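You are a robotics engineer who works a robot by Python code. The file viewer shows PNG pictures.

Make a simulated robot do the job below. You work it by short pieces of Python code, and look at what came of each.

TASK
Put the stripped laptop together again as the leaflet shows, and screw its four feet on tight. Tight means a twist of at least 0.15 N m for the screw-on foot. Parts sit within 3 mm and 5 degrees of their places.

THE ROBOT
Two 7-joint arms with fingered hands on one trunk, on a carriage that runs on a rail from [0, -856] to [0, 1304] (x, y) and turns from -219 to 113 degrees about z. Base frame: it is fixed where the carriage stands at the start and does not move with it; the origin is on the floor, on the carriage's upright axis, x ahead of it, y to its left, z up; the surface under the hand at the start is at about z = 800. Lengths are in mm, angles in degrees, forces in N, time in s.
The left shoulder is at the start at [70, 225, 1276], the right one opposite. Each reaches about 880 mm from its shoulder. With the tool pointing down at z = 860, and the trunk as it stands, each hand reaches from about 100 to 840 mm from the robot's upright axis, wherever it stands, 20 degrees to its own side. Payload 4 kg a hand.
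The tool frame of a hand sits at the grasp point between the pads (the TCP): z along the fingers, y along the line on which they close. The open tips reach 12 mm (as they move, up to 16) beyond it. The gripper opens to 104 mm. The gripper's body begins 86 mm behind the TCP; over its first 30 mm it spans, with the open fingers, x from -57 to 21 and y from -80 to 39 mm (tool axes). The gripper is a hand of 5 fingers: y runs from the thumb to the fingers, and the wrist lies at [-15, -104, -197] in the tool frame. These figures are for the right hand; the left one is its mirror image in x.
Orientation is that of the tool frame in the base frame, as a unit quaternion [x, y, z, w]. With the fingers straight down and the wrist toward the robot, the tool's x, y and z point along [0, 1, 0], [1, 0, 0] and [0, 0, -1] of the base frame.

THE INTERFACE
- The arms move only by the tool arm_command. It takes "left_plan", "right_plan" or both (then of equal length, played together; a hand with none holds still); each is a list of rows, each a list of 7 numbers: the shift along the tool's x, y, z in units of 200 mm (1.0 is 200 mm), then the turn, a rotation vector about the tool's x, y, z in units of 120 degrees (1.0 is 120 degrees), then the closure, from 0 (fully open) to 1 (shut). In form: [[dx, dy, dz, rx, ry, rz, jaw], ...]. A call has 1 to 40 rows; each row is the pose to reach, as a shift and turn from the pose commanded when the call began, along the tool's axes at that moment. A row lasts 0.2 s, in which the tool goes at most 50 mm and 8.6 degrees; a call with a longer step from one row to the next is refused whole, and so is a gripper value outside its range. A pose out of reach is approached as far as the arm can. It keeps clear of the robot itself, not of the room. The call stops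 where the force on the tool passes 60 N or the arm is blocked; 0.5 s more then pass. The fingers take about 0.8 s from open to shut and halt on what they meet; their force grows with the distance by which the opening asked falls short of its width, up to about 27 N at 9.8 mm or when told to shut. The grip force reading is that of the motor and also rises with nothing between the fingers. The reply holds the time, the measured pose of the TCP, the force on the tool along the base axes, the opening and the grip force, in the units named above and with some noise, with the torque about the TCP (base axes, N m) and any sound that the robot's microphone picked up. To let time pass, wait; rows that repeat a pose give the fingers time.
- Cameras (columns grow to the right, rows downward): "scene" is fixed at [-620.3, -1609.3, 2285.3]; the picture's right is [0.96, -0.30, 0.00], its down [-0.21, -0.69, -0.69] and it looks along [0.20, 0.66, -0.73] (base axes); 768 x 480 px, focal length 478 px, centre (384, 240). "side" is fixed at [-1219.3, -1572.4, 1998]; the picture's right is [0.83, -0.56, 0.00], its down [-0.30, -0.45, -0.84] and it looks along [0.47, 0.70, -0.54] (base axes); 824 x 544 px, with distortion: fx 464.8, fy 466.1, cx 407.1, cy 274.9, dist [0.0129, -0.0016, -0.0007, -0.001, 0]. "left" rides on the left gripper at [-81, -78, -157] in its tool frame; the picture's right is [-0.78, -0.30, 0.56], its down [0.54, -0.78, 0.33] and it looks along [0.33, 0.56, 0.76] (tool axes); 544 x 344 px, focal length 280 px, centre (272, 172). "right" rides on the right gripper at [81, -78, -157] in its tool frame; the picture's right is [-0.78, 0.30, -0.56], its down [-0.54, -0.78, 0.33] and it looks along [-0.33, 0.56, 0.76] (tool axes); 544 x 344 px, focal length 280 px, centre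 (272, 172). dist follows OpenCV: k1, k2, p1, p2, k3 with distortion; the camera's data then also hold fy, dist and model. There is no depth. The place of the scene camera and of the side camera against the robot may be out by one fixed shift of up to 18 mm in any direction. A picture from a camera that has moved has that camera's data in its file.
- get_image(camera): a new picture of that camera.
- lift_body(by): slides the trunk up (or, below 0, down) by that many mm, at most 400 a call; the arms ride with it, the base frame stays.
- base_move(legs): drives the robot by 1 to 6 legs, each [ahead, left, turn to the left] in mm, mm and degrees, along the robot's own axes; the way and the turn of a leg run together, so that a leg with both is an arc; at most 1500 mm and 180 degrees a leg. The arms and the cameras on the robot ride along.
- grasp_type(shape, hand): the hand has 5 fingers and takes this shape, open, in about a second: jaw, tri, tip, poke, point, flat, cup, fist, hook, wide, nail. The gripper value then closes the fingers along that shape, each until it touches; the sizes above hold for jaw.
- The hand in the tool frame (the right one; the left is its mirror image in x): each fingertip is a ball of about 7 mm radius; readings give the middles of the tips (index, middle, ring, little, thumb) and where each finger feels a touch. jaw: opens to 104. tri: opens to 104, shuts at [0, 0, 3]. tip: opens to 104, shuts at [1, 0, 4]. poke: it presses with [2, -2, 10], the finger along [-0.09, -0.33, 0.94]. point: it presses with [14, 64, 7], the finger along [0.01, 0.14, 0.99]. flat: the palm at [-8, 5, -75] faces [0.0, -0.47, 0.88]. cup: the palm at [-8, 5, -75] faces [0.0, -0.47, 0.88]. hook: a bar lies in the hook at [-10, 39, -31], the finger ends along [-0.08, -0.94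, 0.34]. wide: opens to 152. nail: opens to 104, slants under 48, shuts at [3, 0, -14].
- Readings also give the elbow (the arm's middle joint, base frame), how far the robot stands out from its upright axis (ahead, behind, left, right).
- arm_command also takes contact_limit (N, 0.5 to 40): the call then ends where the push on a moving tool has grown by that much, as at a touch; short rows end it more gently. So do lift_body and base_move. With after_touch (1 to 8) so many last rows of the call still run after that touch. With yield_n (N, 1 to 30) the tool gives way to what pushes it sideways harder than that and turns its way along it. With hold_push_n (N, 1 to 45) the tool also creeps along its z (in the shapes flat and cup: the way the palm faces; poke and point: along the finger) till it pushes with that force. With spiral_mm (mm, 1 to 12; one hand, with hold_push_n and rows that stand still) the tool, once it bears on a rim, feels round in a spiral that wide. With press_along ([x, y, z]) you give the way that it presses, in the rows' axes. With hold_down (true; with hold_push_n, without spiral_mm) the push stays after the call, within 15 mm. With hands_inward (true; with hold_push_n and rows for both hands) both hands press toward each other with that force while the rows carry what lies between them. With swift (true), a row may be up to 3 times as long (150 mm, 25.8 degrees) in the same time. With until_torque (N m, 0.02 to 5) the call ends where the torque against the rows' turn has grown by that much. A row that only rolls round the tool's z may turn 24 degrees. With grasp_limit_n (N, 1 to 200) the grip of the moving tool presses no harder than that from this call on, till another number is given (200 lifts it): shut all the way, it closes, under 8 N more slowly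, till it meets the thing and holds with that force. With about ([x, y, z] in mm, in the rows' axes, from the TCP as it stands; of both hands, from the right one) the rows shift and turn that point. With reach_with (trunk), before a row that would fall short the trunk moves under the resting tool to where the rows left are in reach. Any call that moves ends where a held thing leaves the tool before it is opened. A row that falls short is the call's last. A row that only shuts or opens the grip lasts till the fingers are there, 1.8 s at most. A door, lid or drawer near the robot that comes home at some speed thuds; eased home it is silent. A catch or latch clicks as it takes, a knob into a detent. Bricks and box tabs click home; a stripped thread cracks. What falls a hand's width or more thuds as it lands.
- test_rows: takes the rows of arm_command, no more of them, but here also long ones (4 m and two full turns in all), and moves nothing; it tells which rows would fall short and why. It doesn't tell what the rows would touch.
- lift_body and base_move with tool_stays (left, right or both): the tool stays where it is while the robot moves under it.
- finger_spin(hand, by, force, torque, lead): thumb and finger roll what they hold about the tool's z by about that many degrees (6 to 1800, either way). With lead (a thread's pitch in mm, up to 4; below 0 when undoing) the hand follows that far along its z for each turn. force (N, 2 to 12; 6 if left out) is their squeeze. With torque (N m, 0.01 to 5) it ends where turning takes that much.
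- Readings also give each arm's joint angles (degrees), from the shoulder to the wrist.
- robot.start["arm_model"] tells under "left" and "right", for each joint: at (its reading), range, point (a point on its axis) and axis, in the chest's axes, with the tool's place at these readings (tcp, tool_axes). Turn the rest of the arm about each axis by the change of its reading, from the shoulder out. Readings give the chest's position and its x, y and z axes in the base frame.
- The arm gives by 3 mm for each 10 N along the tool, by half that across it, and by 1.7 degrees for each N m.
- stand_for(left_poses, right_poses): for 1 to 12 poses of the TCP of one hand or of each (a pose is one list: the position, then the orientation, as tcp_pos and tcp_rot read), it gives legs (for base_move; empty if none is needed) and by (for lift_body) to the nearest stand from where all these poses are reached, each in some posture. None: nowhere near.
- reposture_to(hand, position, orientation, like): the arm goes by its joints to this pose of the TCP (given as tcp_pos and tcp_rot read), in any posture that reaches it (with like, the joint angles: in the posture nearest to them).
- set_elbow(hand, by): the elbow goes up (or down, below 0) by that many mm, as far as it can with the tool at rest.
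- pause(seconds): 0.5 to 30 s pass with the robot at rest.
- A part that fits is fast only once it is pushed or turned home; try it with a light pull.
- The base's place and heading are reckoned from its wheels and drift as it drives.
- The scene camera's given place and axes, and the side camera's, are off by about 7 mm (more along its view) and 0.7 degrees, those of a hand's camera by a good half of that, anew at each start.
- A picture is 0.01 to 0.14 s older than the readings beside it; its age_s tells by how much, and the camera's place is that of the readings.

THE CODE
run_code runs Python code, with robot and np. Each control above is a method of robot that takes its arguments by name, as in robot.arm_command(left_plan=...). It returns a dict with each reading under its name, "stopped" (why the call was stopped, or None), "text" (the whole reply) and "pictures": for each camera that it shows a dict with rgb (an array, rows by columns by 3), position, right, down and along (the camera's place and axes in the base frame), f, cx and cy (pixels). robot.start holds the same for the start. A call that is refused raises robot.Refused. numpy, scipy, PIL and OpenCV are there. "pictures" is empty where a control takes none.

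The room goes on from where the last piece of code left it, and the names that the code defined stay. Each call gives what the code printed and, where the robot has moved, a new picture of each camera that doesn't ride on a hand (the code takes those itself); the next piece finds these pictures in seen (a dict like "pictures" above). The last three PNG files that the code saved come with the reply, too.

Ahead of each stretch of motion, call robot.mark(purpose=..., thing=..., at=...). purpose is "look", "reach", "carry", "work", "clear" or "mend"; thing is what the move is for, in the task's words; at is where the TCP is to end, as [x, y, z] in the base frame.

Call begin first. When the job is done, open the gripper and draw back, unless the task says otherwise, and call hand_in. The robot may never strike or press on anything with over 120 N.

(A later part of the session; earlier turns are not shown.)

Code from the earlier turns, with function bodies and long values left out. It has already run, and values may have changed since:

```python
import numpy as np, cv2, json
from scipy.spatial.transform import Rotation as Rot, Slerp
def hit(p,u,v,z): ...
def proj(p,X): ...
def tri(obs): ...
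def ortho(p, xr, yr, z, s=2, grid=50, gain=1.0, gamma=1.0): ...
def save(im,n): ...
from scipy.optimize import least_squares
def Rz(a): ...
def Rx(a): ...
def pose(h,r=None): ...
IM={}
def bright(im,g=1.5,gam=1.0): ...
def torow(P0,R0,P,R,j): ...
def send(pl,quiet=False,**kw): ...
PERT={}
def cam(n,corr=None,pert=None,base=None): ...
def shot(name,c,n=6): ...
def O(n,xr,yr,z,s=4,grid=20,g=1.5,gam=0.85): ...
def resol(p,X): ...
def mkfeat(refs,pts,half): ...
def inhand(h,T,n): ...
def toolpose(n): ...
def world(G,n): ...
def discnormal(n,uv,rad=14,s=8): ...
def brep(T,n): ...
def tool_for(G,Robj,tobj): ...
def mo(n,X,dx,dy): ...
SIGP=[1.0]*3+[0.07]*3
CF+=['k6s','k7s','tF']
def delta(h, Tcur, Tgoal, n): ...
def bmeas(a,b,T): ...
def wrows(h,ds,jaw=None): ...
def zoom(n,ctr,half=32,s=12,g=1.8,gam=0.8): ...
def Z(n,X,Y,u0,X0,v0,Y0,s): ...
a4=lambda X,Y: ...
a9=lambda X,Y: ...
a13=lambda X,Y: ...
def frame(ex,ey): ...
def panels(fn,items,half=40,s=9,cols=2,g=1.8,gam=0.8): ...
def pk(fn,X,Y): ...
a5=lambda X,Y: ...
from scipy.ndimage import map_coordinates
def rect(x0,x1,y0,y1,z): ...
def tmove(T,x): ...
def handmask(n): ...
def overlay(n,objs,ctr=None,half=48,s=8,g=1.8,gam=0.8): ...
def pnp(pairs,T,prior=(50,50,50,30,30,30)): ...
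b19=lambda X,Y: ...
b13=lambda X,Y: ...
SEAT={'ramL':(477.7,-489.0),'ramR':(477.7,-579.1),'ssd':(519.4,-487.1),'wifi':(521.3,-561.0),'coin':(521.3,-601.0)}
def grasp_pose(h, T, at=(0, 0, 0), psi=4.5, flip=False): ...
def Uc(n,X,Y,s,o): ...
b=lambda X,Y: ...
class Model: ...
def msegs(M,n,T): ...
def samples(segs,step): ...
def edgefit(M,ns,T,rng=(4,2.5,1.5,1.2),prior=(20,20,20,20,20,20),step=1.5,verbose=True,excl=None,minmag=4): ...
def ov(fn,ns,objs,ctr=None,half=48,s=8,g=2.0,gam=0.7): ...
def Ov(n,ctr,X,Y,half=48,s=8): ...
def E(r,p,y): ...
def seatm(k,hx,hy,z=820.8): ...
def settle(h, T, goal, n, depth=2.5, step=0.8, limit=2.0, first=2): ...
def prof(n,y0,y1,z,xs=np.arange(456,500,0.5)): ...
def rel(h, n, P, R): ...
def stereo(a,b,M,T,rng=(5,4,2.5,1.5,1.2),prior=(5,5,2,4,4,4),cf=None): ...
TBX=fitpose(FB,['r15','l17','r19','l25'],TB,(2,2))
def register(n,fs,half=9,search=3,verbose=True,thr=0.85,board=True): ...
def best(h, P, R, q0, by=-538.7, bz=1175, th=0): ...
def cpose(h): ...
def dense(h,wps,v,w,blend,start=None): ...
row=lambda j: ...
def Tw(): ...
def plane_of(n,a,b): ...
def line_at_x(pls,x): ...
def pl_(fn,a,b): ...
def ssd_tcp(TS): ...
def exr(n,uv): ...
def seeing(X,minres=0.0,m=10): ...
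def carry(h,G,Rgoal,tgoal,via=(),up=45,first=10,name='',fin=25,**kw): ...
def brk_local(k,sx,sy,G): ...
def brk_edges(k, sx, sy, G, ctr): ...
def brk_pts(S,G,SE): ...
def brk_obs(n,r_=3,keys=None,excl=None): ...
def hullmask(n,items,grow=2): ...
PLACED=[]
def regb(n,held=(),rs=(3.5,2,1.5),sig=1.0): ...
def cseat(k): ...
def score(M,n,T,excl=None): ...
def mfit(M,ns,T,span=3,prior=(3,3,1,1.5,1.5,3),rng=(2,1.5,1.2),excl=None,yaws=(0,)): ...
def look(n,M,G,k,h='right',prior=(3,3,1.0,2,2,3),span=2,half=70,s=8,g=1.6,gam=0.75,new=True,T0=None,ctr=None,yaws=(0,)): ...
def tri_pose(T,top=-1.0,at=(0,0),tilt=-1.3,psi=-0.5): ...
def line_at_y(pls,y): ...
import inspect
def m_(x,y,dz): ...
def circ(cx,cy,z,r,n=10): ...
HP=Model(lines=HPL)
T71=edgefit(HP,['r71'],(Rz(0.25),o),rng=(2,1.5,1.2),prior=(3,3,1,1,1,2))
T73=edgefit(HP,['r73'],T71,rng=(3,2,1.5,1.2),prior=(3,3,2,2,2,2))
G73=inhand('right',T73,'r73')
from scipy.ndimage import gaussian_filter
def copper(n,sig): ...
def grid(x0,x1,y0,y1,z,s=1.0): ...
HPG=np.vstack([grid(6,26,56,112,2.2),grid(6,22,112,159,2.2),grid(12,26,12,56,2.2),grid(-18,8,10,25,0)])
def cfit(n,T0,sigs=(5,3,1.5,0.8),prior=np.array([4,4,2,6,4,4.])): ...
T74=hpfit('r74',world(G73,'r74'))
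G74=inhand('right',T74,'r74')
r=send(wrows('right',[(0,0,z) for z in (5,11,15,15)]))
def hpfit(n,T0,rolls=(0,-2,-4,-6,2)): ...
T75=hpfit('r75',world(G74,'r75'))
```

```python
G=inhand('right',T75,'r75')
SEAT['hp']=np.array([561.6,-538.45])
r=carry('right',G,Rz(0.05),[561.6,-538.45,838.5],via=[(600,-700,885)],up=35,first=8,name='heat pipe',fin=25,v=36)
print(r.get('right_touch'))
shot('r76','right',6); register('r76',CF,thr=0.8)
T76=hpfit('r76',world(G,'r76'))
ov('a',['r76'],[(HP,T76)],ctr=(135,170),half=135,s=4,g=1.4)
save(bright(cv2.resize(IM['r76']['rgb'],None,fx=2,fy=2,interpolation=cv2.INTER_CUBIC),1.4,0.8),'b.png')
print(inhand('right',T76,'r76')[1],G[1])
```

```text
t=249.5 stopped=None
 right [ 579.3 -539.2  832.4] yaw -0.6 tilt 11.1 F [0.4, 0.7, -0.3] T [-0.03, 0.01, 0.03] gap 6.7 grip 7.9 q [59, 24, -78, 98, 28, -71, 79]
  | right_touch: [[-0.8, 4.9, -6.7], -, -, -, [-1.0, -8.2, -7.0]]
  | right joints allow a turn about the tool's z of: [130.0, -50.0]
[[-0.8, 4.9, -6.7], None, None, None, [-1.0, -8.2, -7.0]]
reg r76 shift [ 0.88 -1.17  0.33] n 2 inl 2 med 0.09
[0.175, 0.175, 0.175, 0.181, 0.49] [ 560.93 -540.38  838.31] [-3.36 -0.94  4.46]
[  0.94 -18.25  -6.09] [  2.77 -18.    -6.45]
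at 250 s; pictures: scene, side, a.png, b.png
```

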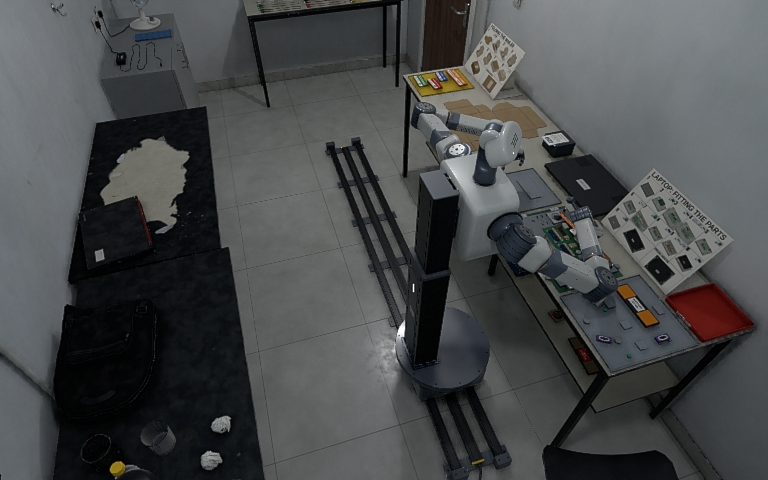

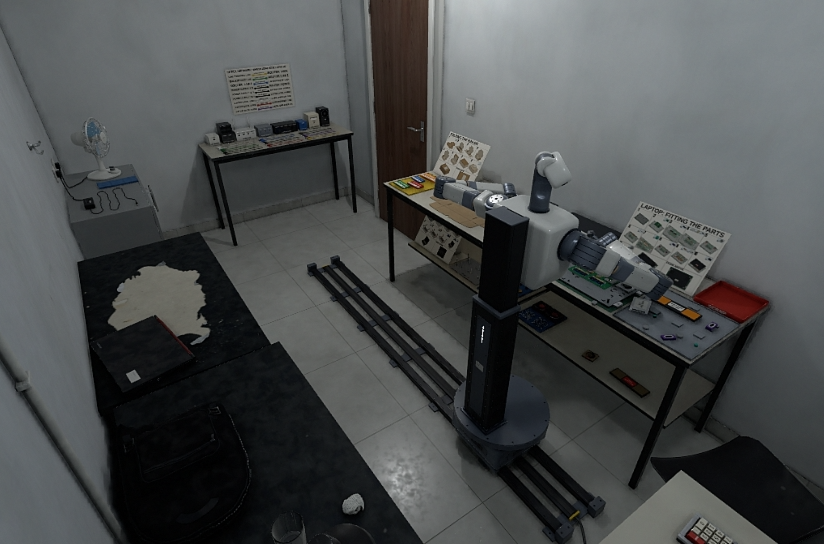

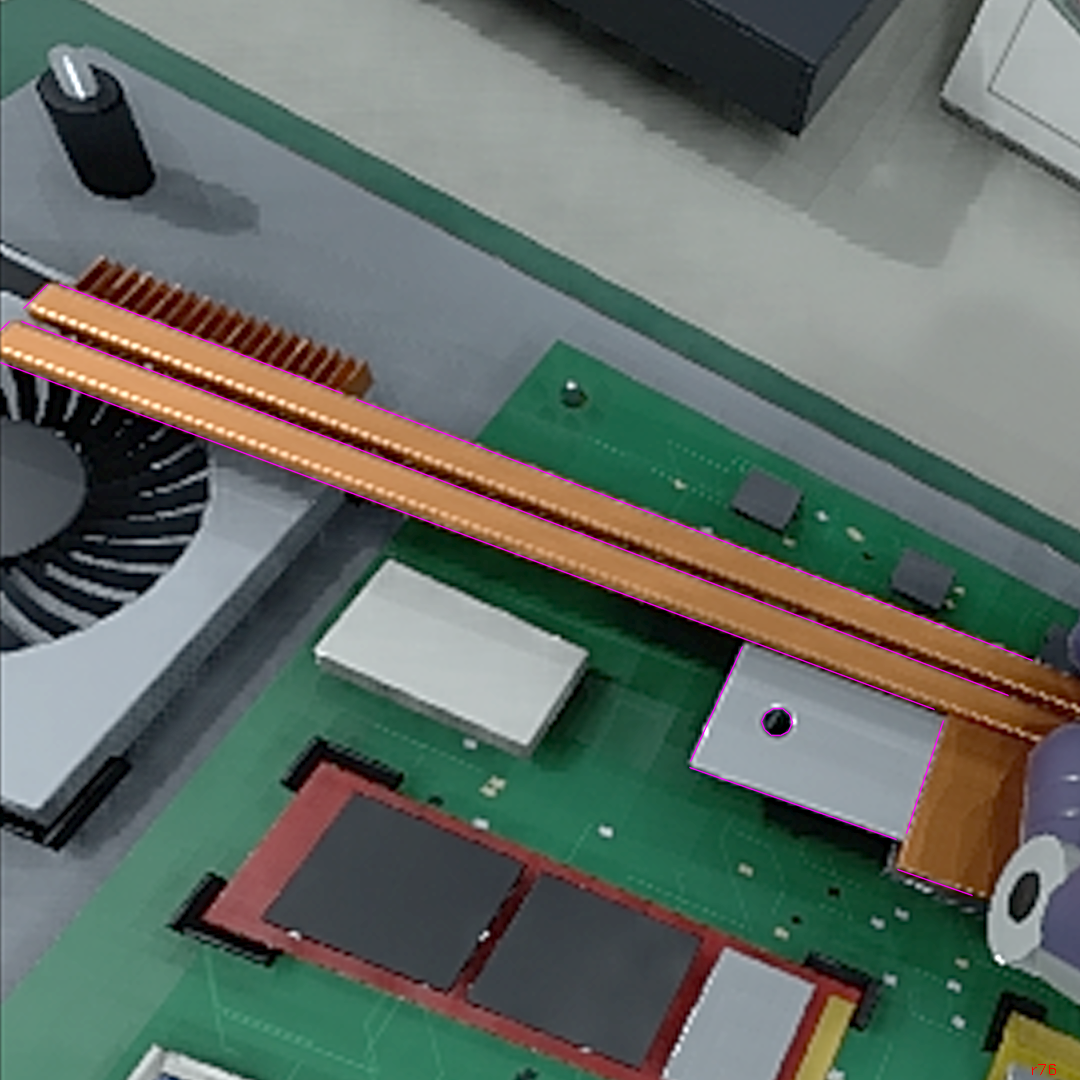

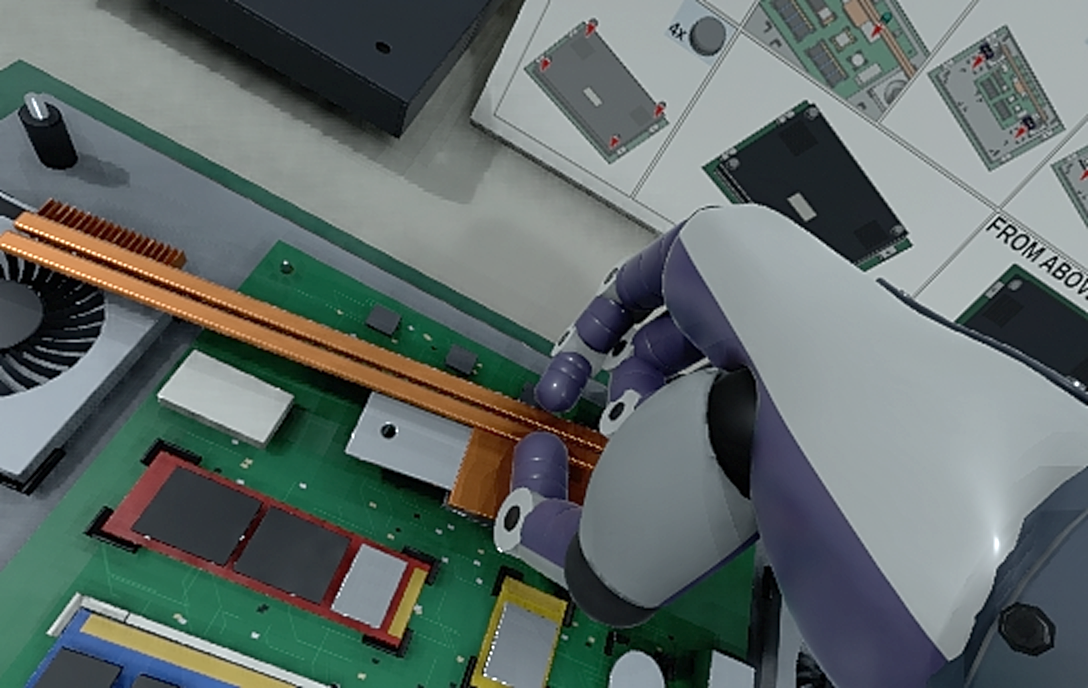

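```python
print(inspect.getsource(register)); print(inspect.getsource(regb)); print(CF.keys() if isinstance(CF,dict) else CF); print(PLACED and len(PLACED))
shot('r77','right',6)
d=np.abs(IM['r77']['rgb'].astype(float)-IM['r76']['rgb'].astype(float)).mean(-1); print(d.max(),np.percentile(d,99.9))
register('r77',CF,thr=0.8); regb('r77',[(HP,T76)])
T77=hpfit('r77',T76,rolls=(0,))
```

```text
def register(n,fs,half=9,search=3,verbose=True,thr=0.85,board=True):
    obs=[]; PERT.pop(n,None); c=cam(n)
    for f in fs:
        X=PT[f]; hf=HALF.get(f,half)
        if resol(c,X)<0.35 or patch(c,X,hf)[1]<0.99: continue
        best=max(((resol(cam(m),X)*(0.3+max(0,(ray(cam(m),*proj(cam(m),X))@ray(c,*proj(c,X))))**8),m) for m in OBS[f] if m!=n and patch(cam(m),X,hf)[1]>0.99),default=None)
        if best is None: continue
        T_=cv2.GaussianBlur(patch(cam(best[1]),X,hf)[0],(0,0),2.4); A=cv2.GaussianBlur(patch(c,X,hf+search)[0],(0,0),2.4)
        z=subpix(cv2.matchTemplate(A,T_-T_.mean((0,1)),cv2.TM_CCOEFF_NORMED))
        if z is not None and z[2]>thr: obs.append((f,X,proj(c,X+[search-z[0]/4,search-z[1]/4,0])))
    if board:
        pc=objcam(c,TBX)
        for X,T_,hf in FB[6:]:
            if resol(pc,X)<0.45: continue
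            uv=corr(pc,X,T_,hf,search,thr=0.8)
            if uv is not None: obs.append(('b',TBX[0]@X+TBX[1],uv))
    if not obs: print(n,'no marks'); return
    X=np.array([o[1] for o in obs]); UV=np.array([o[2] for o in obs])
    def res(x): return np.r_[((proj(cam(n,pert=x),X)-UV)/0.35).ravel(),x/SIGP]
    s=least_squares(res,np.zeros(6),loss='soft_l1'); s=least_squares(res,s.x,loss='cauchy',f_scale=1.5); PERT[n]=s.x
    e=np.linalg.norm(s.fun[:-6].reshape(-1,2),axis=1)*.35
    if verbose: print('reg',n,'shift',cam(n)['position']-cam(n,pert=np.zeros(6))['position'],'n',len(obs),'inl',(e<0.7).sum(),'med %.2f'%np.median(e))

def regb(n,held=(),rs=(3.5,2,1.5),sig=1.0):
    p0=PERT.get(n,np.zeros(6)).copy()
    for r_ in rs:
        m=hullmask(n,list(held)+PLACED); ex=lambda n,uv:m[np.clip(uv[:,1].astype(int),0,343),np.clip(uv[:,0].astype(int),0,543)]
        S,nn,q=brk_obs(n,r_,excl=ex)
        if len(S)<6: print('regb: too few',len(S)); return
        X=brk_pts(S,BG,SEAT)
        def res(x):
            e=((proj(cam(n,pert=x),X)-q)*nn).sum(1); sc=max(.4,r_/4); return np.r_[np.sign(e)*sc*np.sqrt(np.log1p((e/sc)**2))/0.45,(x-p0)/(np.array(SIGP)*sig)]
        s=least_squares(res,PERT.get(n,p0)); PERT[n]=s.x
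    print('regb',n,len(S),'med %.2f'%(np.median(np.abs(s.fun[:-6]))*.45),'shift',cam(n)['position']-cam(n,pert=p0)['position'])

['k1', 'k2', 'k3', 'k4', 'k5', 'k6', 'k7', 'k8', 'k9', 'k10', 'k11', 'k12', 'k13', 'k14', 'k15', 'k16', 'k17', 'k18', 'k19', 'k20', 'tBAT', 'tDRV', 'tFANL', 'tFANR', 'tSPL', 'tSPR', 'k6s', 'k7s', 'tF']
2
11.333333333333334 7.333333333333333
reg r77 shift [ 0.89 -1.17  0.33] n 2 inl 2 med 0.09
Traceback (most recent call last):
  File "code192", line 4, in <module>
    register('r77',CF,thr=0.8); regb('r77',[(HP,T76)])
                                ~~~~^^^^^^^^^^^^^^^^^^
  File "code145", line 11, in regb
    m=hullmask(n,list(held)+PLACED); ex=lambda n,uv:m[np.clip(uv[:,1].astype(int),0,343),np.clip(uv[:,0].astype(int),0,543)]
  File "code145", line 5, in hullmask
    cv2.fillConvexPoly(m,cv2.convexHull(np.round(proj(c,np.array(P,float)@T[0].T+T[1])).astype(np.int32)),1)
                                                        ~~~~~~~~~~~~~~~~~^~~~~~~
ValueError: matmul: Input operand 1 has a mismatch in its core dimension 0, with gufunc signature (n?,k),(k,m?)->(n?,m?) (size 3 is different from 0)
at 250 s; pictures: none, as the robot has not moved
```

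```python
S1=np.array([561.6,-495.6,826.5])
for n in IM:
    if IM[n]['cam'] in('left','right') and n[1:].isdigit() and int(n[1:])>=15:
        c=cam(n); uv=proj(c,S1)
        if 0<uv[0]<544 and 0<uv[1]<344 and not handmask(n)[int(uv[1]),int(uv[0])] and (S1-c['position'])@c['along']>0: print(n,np.round(c['position']),np.round(uv),'res %.2f'%resol(c,S1),n in PERT)
print(TBX, [(type(m),T[1]) for m,T in PLACED])
```

```text
l17 [ 430. -483. 1063.] [400. 131.] res 1.00 True
r15 [ 472. -788. 1053.] [268.  60.] res 0.49 True
r16 [ 472. -788. 1053.] [268.  60.] res 0.49 True
r17 [ 472. -788. 1053.] [268.  60.] res 0.49 True
r18 [ 472. -788. 1053.] [268.  60.] res 0.49 True
r19 [ 472. -788. 1053.] [268.  60.] res 0.49 True
l28 [ 389. -561.  971.] [261. 131.] res 0.75 True
r20 [ 472. -788. 1053.] [267.  60.] res 0.49 True
l29 [ 387. -545.  977.] [262. 129.] res 0.77 True
r21 [ 472. -788. 1053.] [267.  59.] res 0.49 True
l30 [ 387. -545.  977.] [262. 129.] res 0.77 True
r22 [ 472. -788. 1053.] [267.  59.] res 0.49 True
l31 [ 387. -545.  977.] [262. 129.] res 0.77 True
r23 [ 472. -788. 1053.] [267.  59.] res 0.49 True
l32 [ 390. -533.  978.] [258. 123.] res 0.81 True
r24 [ 472. -788. 1053.] [267.  59.] res 0.49 True
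l33 [ 390. -534.  978.] [256. 123.] res 0.81 True
r25 [ 472. -788. 1053.] [267.  59.] res 0.49 True
l34 [ 387. -533.  977.] [256. 120.] res 0.80 False
r26 [ 471. -788. 1054.] [268.  60.] res 0.49 False
r27 [ 473. -788. 1053.] [267.  60.] res 0.49 True
r28 [ 444. -526.  974.] [154.  71.] res 1.30 True
r29 [ 444. -528.  965.] [156.  60.] res 1.32 True
r30 [ 443. -528.  973.] [154.  68.] res 1.29 True
r31 [ 443. -529.  965.] [154.  60.] res 1.32 True
r32 [ 488. -812. 1041.] [299.  68.] res 0.44 True
r33 [ 487. -813. 1041.] [299.  68.] res 0.44 True
r34 [ 488. -812. 1041.] [299.  68.] res 0.44 True
r35 [ 488. -812. 1041.] [299.  68.] res 0.44 True
r36 [ 487. -812. 1041.] [299.  68.] res 0.44 True
l48 [ 332. -318. 1009.] [401.  30.] res 0.59 True
l49 [ 333. -320.  991.] [405.  13.] res 0.60 True
l50 [ 334. -321.  990.] [405.  12.] res 0.60 True
l51 [ 631. -562.  972.] [336. 204.] res 1.43 True
r37 [ 488. -812. 1041.] [299.  68.] res 0.44 True
l52 [ 631. -564.  966.] [329. 203.] res 1.42 True
r38 [ 488. -812. 1041.] [299.  68.] res 0.44 True
l53 [ 631. -564.  975.] [337. 204.] res 1.40 True
r39 [ 488. -812. 1041.] [299.  68.] res 0.44 True
l54 [ 631. -564.  964.] [327. 203.] res 1.42 True
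r76 [ 500. -495.  995.] [191. 213.] res 1.57 True
r77 [ 500. -495.  995.] [191. 213.] res 1.57 True
(array([[ 1., -0.,  0.],
       [ 0.,  1.,  0.],
       [-0., -0.,  1.]]), array([ 529.61, -539.13,  817.84])) [(<class 'Model'>, array([ 544.63, -392.09,  820.8 ])), (<class 'Model'>, array([ 544.88, -684.43,  820.8 ]))]
at 250 s; pictures: none, as the robot has not moved
```

```python
xr=(490,615); yr=(-600,-425)
save(np.vstack([np.hstack([O('r77',xr,yr,817.8,s=4),O('l52',xr,yr,817.8,s=4)]),np.hstack([O('r29',xr,yr,817.8,s=4),O('l17',xr,yr,817.8,s=4)])]),'a.png')
```

```text
at 250 s; pictures: a.png
```

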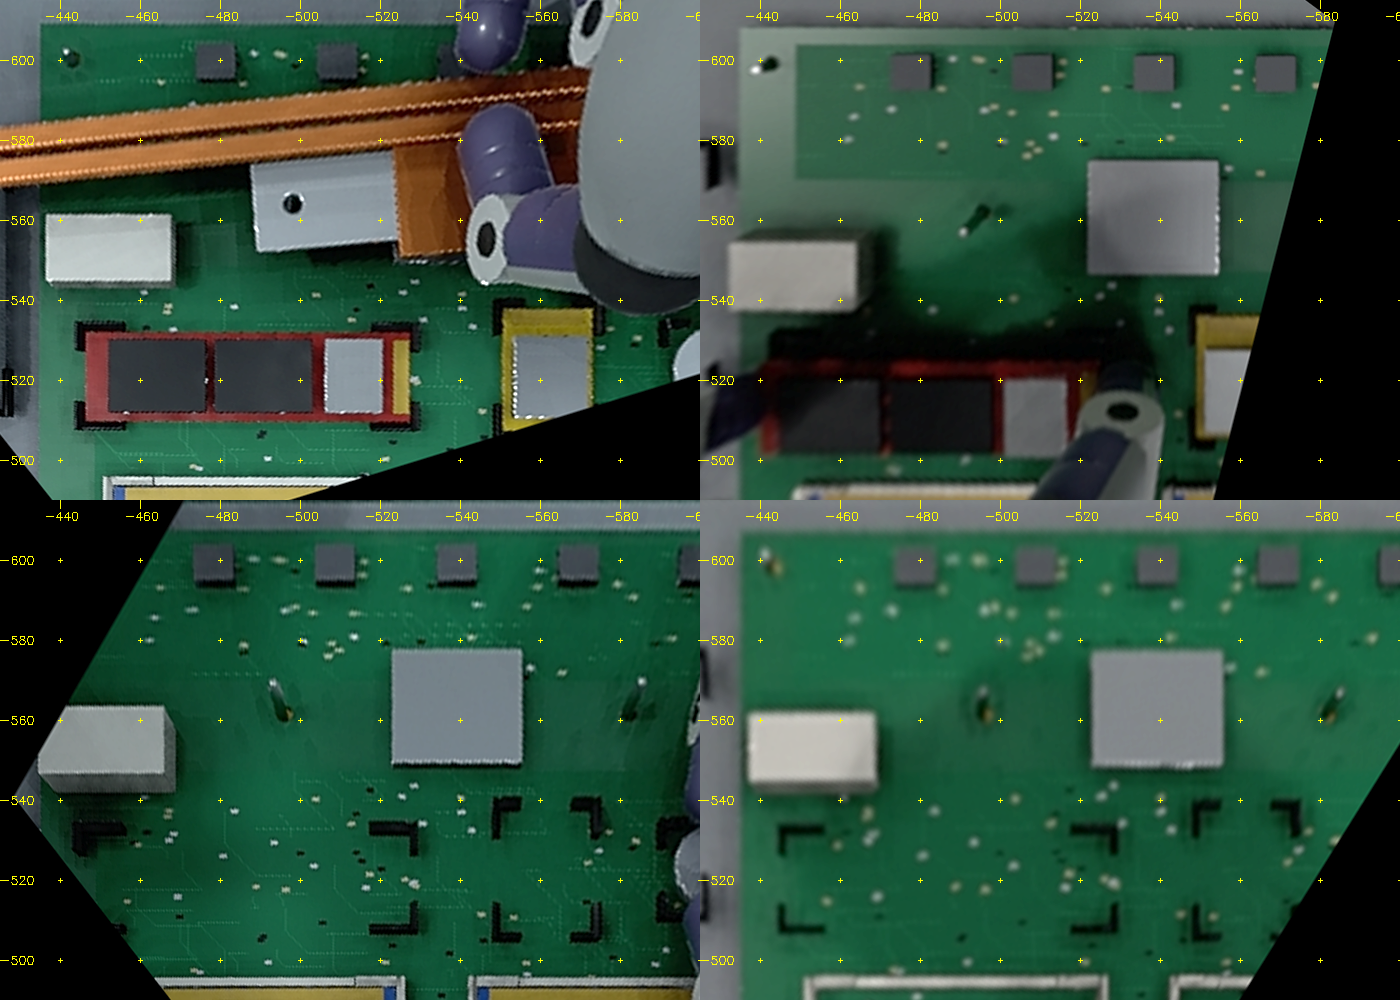

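```python
from scipy.ndimage import maximum_filter
def dots(n,xr=(447,610),yr=(-643,-434),z=818.2,s=4,thr=14):
    im=ortho(cam(n),xr,yr,z,s,0).astype(np.float32); r_=im[...,0]
    D=gaussian_filter(r_,2.5)-gaussian_filter(r_,7); green=gaussian_filter(((im[...,1]>im[...,0]*1.35)&(im[...,1]>im[...,2]*1.05)).astype(np.float32),9)
    m=(D==maximum_filter(D,13))&(D>thr)&(green>0.62); out=[]
    for i,j in zip(*np.nonzero(m)):
        if not(1<i<D.shape[0]-2 and 1<j<D.shape[1]-2): continue
        di=.5*(D[i-1,j]-D[i+1,j])/(D[i-1,j]-2*D[i,j]+D[i+1,j]); dj=.5*(D[i,j-1]-D[i,j+1])/(D[i,j-1]-2*D[i,j]+D[i,j+1])
        out.append((xr[1]-(i+di)/s,yr[1]-(j+dj)/s,z))
    return np.array(out)
DOT=dots('r29',thr=8); print(len(DOT))
def regd(n,rad=2.5,sig=1.0,thr=7):
    p0=np.zeros(6)
    for it,rd in enumerate((rad,1.5,1.0)):
        Dn=dots(n,thr=thr); c=cam(n)
        if it==0:
            dd=(Dn[:,None,:2]-DOT[None,:,:2]).reshape(-1,2); dd=dd[np.linalg.norm(dd,axis=1)<rad+2]; k=np.argmax([(np.linalg.norm(dd-a,axis=1)<0.8).sum() for a in dd]); sh=dd[k]; rd=1.3
        else: sh=np.zeros(2)
        d=np.linalg.norm(Dn[:,None,:2]-sh-DOT[None,:,:2],axis=-1); j=d.argmin(1); ok=d.min(1)<rd
        X=DOT[j[ok]]; UV=proj(c,Dn[ok])
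        res=lambda x:np.r_[((proj(cam(n,pert=x),X)-UV)/0.35).ravel(),(x-p0)/(np.array(SIGP)*sig)]
        s=least_squares(res,PERT.get(n,p0),loss='soft_l1'); c0=cam(n)['position']; PERT[n]=s.x
    e=np.linalg.norm(s.fun[:-6].reshape(-1,2),axis=1)*.35
    print('regd',n,ok.sum(),'of',len(Dn),'med %.2f'%np.median(e),'shift',cam(n)['position']-cam(n,pert=p0)['position'],'x span',X[:,0].min().round(),X[:,0].max().round(),'y',X[:,1].min().round(),X[:,1].max().round())
for n in ('r77','l52','l54','r31'): regd(n)
T77=hpfit('r77',T76,rolls=(0,))
panels('a',[(n,(561.6,y,824)) for y in (-495.6,-581.3) for n in ('r29','l52','l17')],half=14,s=15,cols=3,g=2.0)
```

```text
83
regd r77 23 of 30 med 0.14 shift [-0.02 -1.19 -0.59] x span 497.0 600.0 y -584.0 -465.0
regd l52 40 of 44 med 0.16 shift [0.32 0.63 1.02] x span 473.0 600.0 y -565.0 -462.0
regd l54 38 of 44 med 0.20 shift [-0.86  0.56  1.45] x span 473.0 600.0 y -565.0 -462.0
regd r31 81 of 89 med 0.10 shift [-1.01  0.42 -0.74] x span 450.0 600.0 y -638.0 -457.0
[0.192] [ 560.01 -540.4   837.36] [-3.4  -1.09  4.54]
at 250 s; pictures: a.png
```

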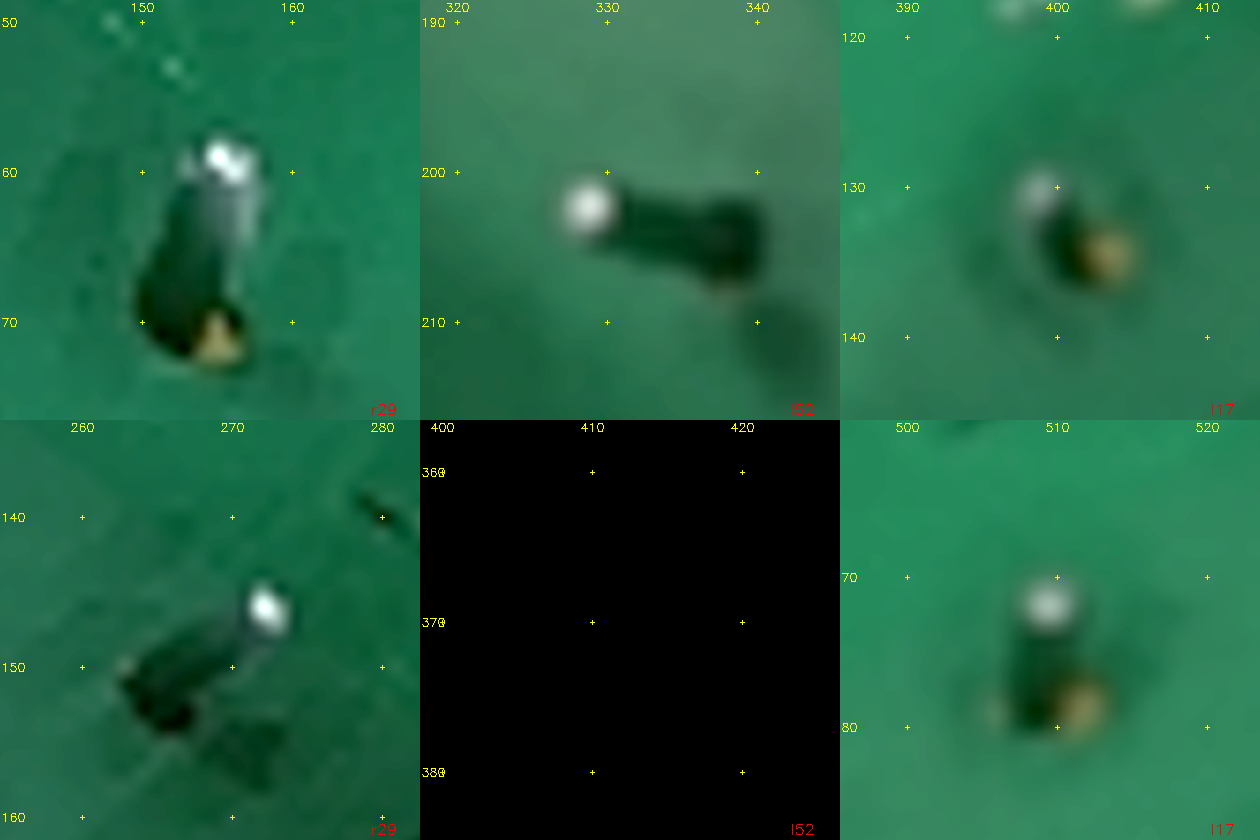

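```python
regd('l17')
panels('a',[(n,(561.6,y,824)) for y in (-495.6,-581.3) for n in ('r29','l52','l17')],half=14,s=15,cols=3,g=2.0)
S1,e=tri([(cam('r29'),155.3,59.6),(cam('l52'),328.8,202.3),(cam('l17'),399.0,130.3)]); print(S1,e)
print(hit(cam('r29'),272.1,146.2,S1[2]),hit(cam('l17'),509.4,71.9,S1[2]))
print('base',hit(cam('r29'),153.0,69.8,817.8),hit(cam('l52'),338.0,204.6,817.8),hit(cam('r29'),265.0,151.8,817.8))
for p in [(22,150,-7),(28,150,-7),(10,154,0),(22,-154,0),(28,-150,-7),(0,42.9,0),(0,-42.9,0)]: print(p,T77[0]@np.array(p)+T77[1])
save(zoom('r77',(575,-400,826),half=45,s=11,g=1.3),'b.png')
```

```text
regd l17 64 of 94 med 0.12 shift [-1.35 -0.03  1.53] x span 456.0 600.0 y -593.0 -457.0
[ 561.33 -495.46  827.28] [[0.6, -0.2], [-0.0, -0.3], [0.1, 0.4]]
[ 561.51 -581.49  827.28] [ 561.32 -581.06  827.28]
base [ 561.56 -495.95  817.8 ] [ 561.5 -495.8  817.8] [ 561.59 -581.92  817.8 ]
(22, 150, -7) [ 570.43 -389.78  821.91]
(28, 150, -7) [ 576.41 -389.3   822.02]
(10, 154, 0) [ 557.99 -386.34  828.43]
(22, -154, 0) [ 593.92 -691.92  846.9 ]
(28, -150, -7) [ 599.76 -687.87  839.79]
(0, 42.9, 0) [ 556.67 -497.7   834.82]
(0, -42.9, 0) [ 563.35 -583.09  839.9 ]
at 250 s; pictures: a.png, b.png
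```

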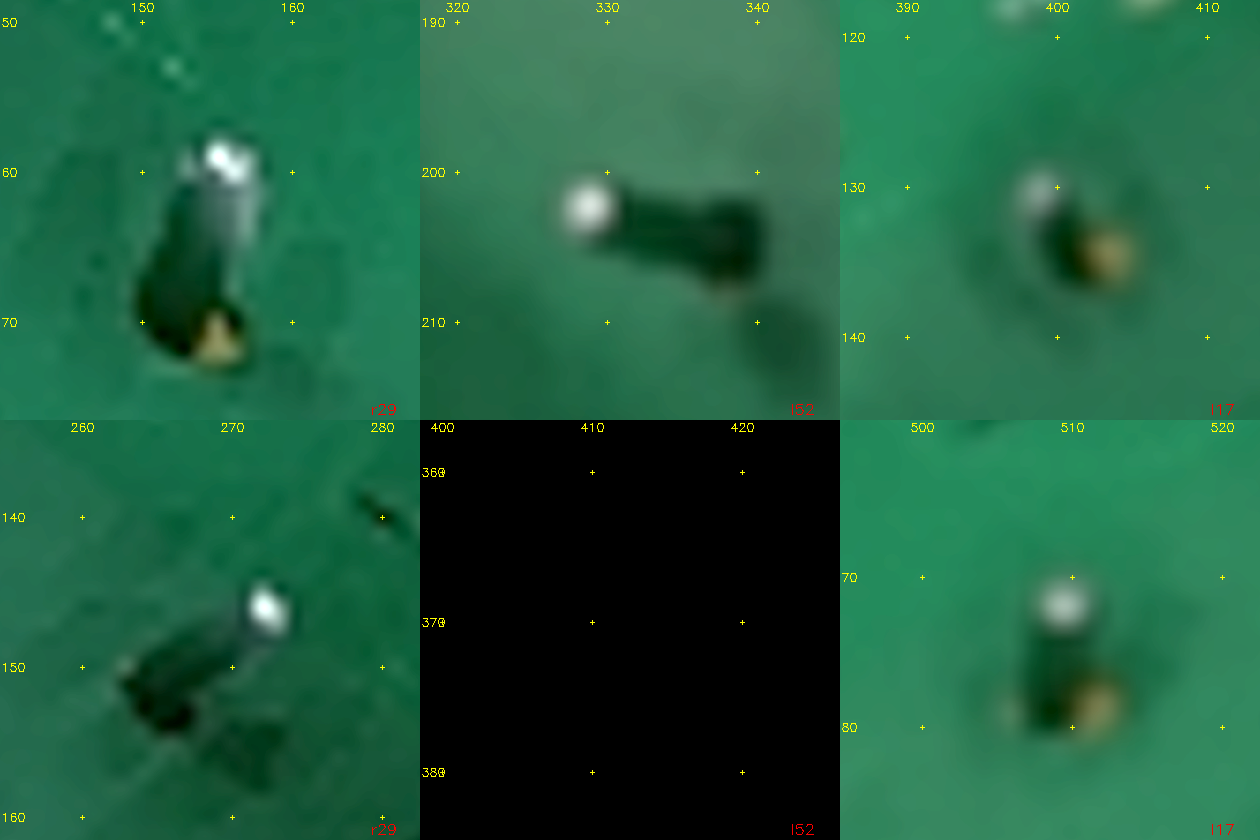

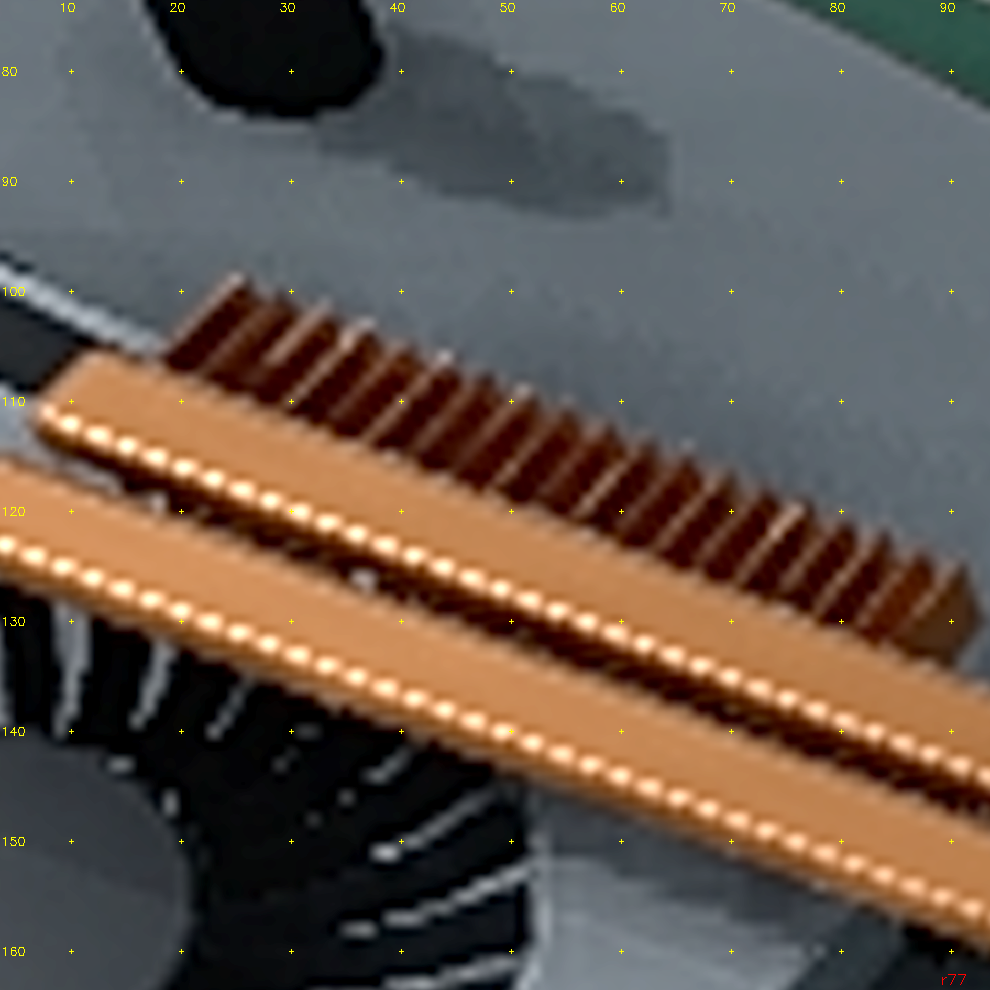

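```python
SEAT['hp']=np.array([561.48,-538.65])
Tg=(Rz(0.03),np.r_[SEAT['hp'],833.0])
Pn,Rn=delta('right',T77,Tg,'r77'); P0,R0=pose('right')
Tm=(Rz(3.5),np.r_[T77[1][:2],837.5]); Pm,Rm=delta('right',T77,Tm,'r77')
robot.mark(purpose='carry',thing='heat pipe',at=Pn.tolist())
j=1.0
sl=Slerp([0,1],Rot.from_matrix([Rm,Rn]))
rows=[torow(P0,R0,Pm,Rm,j)]+[torow(P0,R0,Pm+(Pn-Pm)*s,sl(s).as_matrix(),j) for s in (0.5,1,1)]
t=robot.test_rows(right_plan=rows)['text']; print(t)
assert 'every row is in reach' in t
G=inhand('right',T77,'r77')
r=send({'right_plan':rows}); print(r.get('right_touch'))
def hplook(n,G):
    shot(n,'right',5); regd(n); T=hpfit(n,world(G,n),rolls=(0,-2,2))
    Ts=(np.eye(3),np.zeros(3)); pins=[((561.45,-495.7,817.8),(561.45,-495.7,827.3))]
    save(np.hstack([overlay(n,[(msegs(HP,n,T),T),(pins,Ts)],(135,170),135,3,1.3,0.8),overlay(n,[(msegs(HP,n,T),T),(pins,Ts)],(561.45,-495.7,827),27,15,1.3,0.8)]),'a.png')
    print('holes',T[0]@[0,42.9,0]+T[1],T[0]@[0,-42.9,0]+T[1]); G2=inhand('right',T,n); print('slip',G2[1]-G[1],np.degrees(Rot.from_matrix(T[0]@world(G,n)[0].T).as_rotvec())); return T
T78=hplook('r78',G)
```

```text
every row is in reach
right fingertips at the last pose, as now bent (base frame): [[590.0, -541.0, 839.0], [576.0, -562.0, 880.0], [572.0, -580.0, 884.0], [570.0, -593.0, 884.0], [566.0, -540.0, 841.0]]
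t=250.4 stopped=None
 right [ 580.9 -538.6  825.3] yaw -5.4 tilt 14.9 F [-0.4, 0.5, -0.9] T [-0.02, 0.0, -0.03] gap 6.7 grip 8.2 q [56, 24, -76, 97, 27, -71, 84]
  | right_touch: [[-0.6, 4.9, -6.6], -, -, -, [-0.5, -9.4, -6.7]]
  | right joints allow a turn about the tool's z of: [130.0, -50.0]
[[-0.6, 4.9, -6.6], None, None, None, [-0.5, -9.4, -6.7]]
regd r78 18 of 22 med 0.19 shift [ 0.62  0.49 -0.05] x span 497.0 600.0 y -584.0 -467.0
[0.171, 0.177, 0.178] [ 561.94 -539.35  831.25] [-0.34 -1.3   0.15]
holes [ 561.83 -496.45  830.99] [ 562.05 -582.25  831.51]
slip [-0.23  0.31  0.67] [-0.64 -1.07  0.13]
at 250 s; pictures: scene, side, a.png
```

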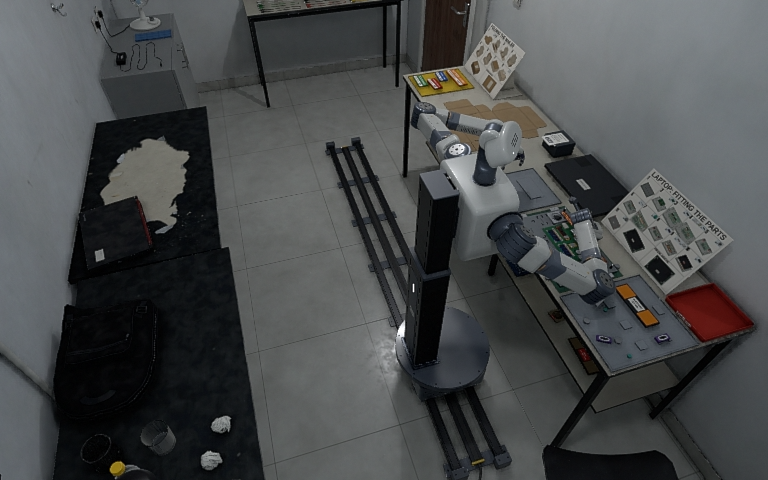

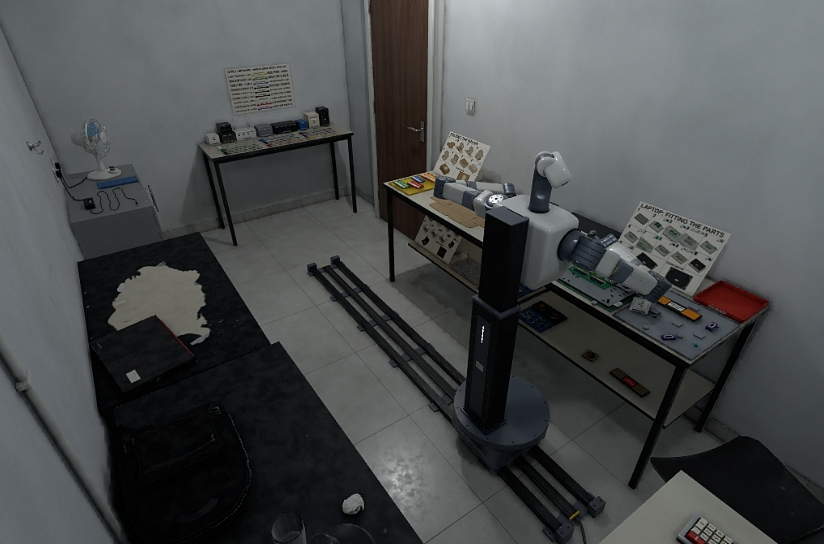

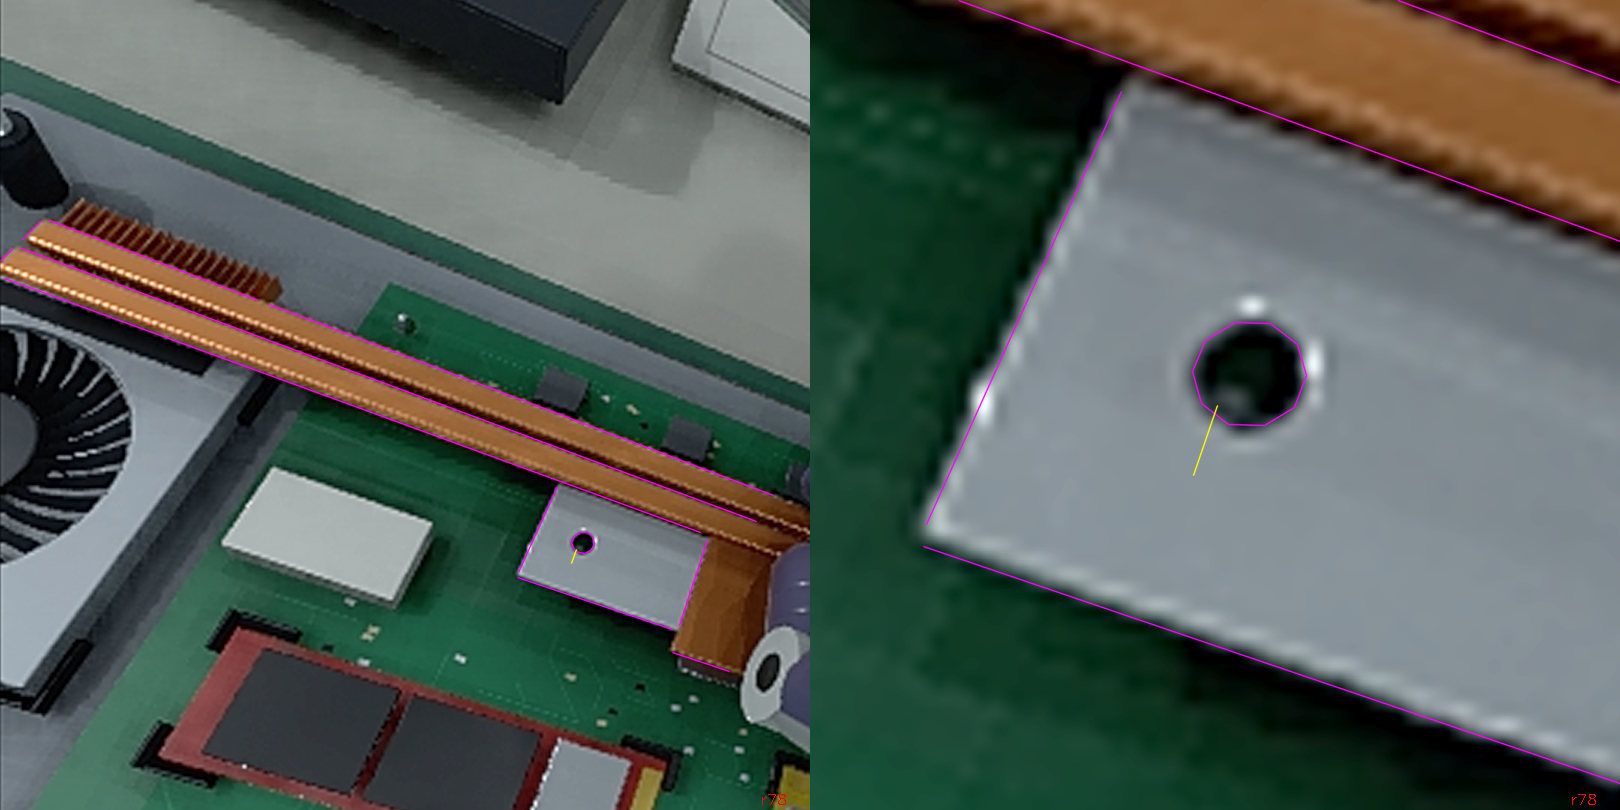

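```python
G=inhand('right',T78,'r78')
goal=(Rz(0.03),np.r_[SEAT['hp']+[0,0.05],822.5])
r=settle('right',T78,goal,'r78',depth=2.5,step=1.3,limit=1.5); print(r.get('right_touch'))
T79=hplook('r79',G)
```

```text
t=252.9 stopped=stopped in row 9 (right hand): the force on the tool changed by as much as was asked; the commanded pose now lies on the row's line, as far along as the tool got
 right [ 580.8 -539.6  815.9] yaw -5.2 tilt 15.1 F [0.7, 0.0, 1.0] T [0.0, -0.02, 0.04] gap 6.7 grip 8.7 q [56, 24, -76, 96, 28, -70, 83]
  | right_touch: [[-1.3, 5.0, -7.7], -, -, -, [-0.6, -8.5, -6.9]]
  | right joints allow a turn about the tool's z of: [140.0, -50.0]
  | stopped in row 9 (right hand): the force on the tool changed by as much as was asked; the commanded pose now lies on the row's line, as far along as the tool got
[[-1.3, 5.0, -7.7], None, None, None, [-0.6, -8.5, -6.9]]
regd r79 21 of 29 med 0.16 shift [-0.37 -0.41 -0.02] x span 497.0 600.0 y -584.0 -465.0
[0.162, 0.162, 0.162] [ 562.05 -538.29  821.52] [ 0.32  0.12 -0.25]
holes [ 562.23 -495.39  821.76] [ 561.86 -581.19  821.29]
slip [0.06 0.31 0.9 ] [ 0.24  0.13 -0.37]
at 253 s; pictures: scene, side, a.png
```

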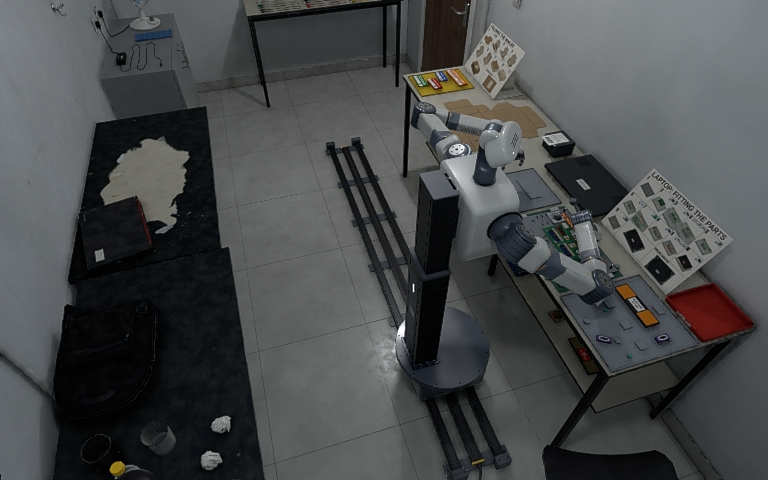

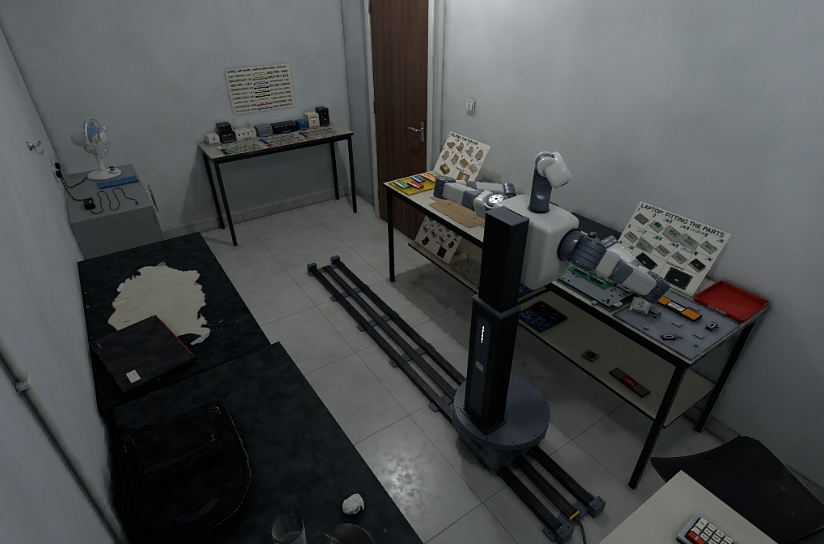

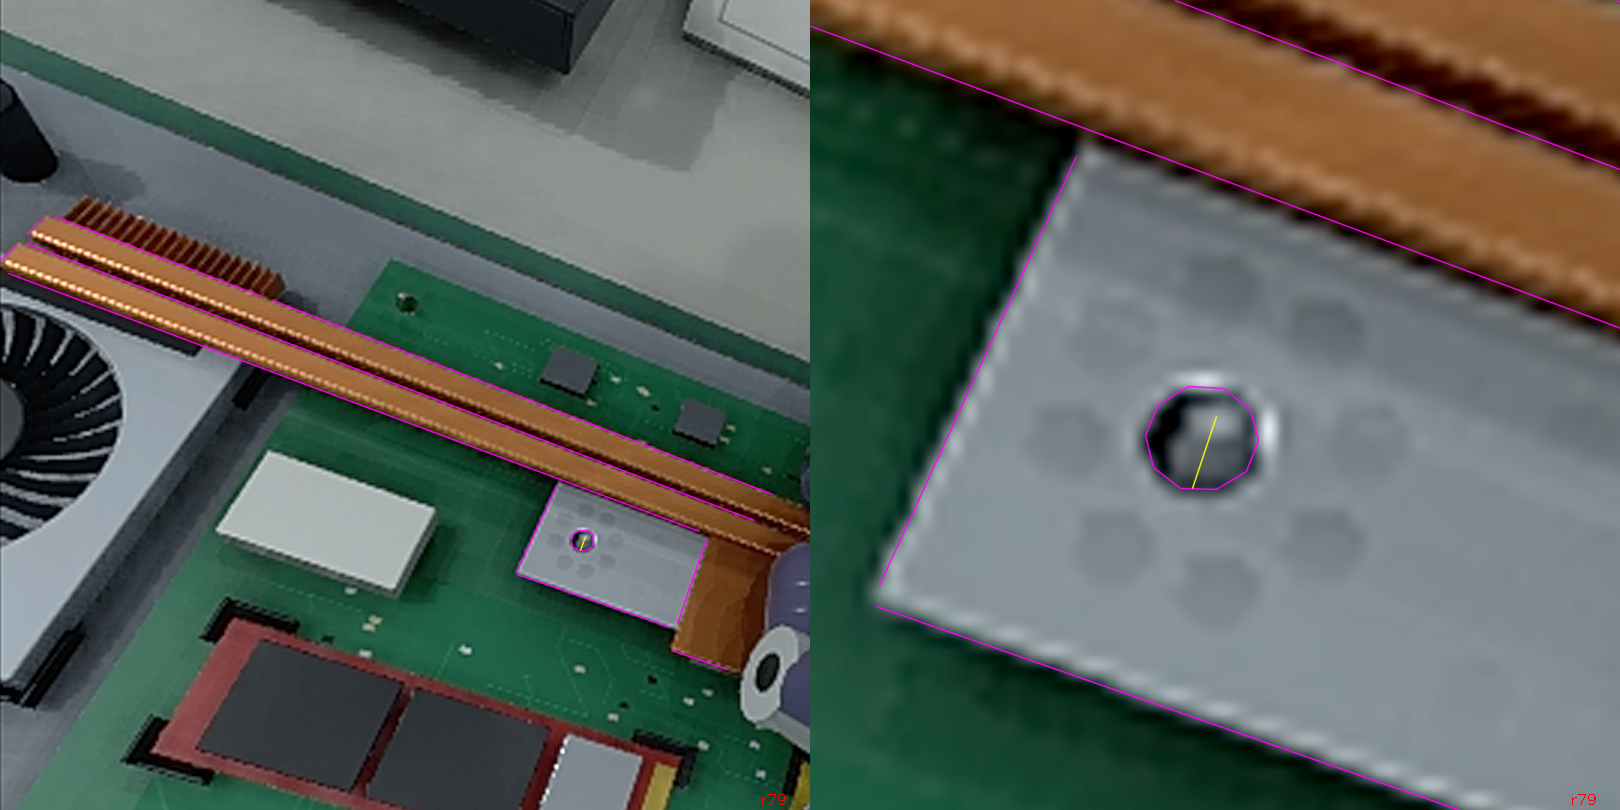

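```python
robot.mark(purpose='work',thing='heat pipe',at=pose('right')[0].tolist())
r=send({'right_plan':[[0,0,0,0,0,0,1.0]]*3},hold_push_n=6)
for X in [(461,-873,812),(424,-1061,812)]:
    L=[]
    for n in IM:
        if IM[n]['cam']=='right':
            c=cam(n); uv=proj(c,np.array(X,float))
            if 10<uv[0]<534 and 10<uv[1]<334 and not handmask(n)[int(uv[1]),int(uv[0])] and (np.array(X)-c['position'])@c['along']>0: L.append((round(float(resol(c,np.array(X,float))),2),n,np.round(c['position']).astype(int).tolist()))
    L.sort(reverse=True); print(X,L[:25])
```

```text
t=253.8 stopped=None
 right [ 580.8 -539.5  815.7] yaw -5.1 tilt 15.4 F [-0.3, -0.7, 5.2] T [-0.02, 0.05, 0.05] gap 7.0 grip 8.4 q [56, 24, -76, 96, 28, -70, 83]
  | left_mean force: [0.02, -0.3, -0.14]
  | right_mean force: [0.37, -0.65, 2.49]
  | right_touch: [[-0.9, 5.4, -7.5], -, -, -, [-1.5, -8.3, -7.7]]
  | right joints allow a turn about the tool's z of: [140.0, -50.0]
Traceback (most recent call last):
  File "code199", line 8, in <module>
    if 10<uv[0]<534 and 10<uv[1]<334 and not handmask(n)[int(uv[1]),int(uv[0])] and (np.array(X)-c['position'])@c['along']>0: L.append((round(float(resol(c,np.array(X,float))),2),n,np.round(c['position']).astype(int).tolist()))
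                                             ~~~~~~~~^^^
  File "code55", line 57, in handmask
    h=p['cam']; m=np.zeros((344,544),np.uint8); f=p['state'][h+'_fingertips']; tc=toolcam(h)
                                                  ~^^^^^^^^^
KeyError: 'state'
at 254 s; pictures: scene, side
```

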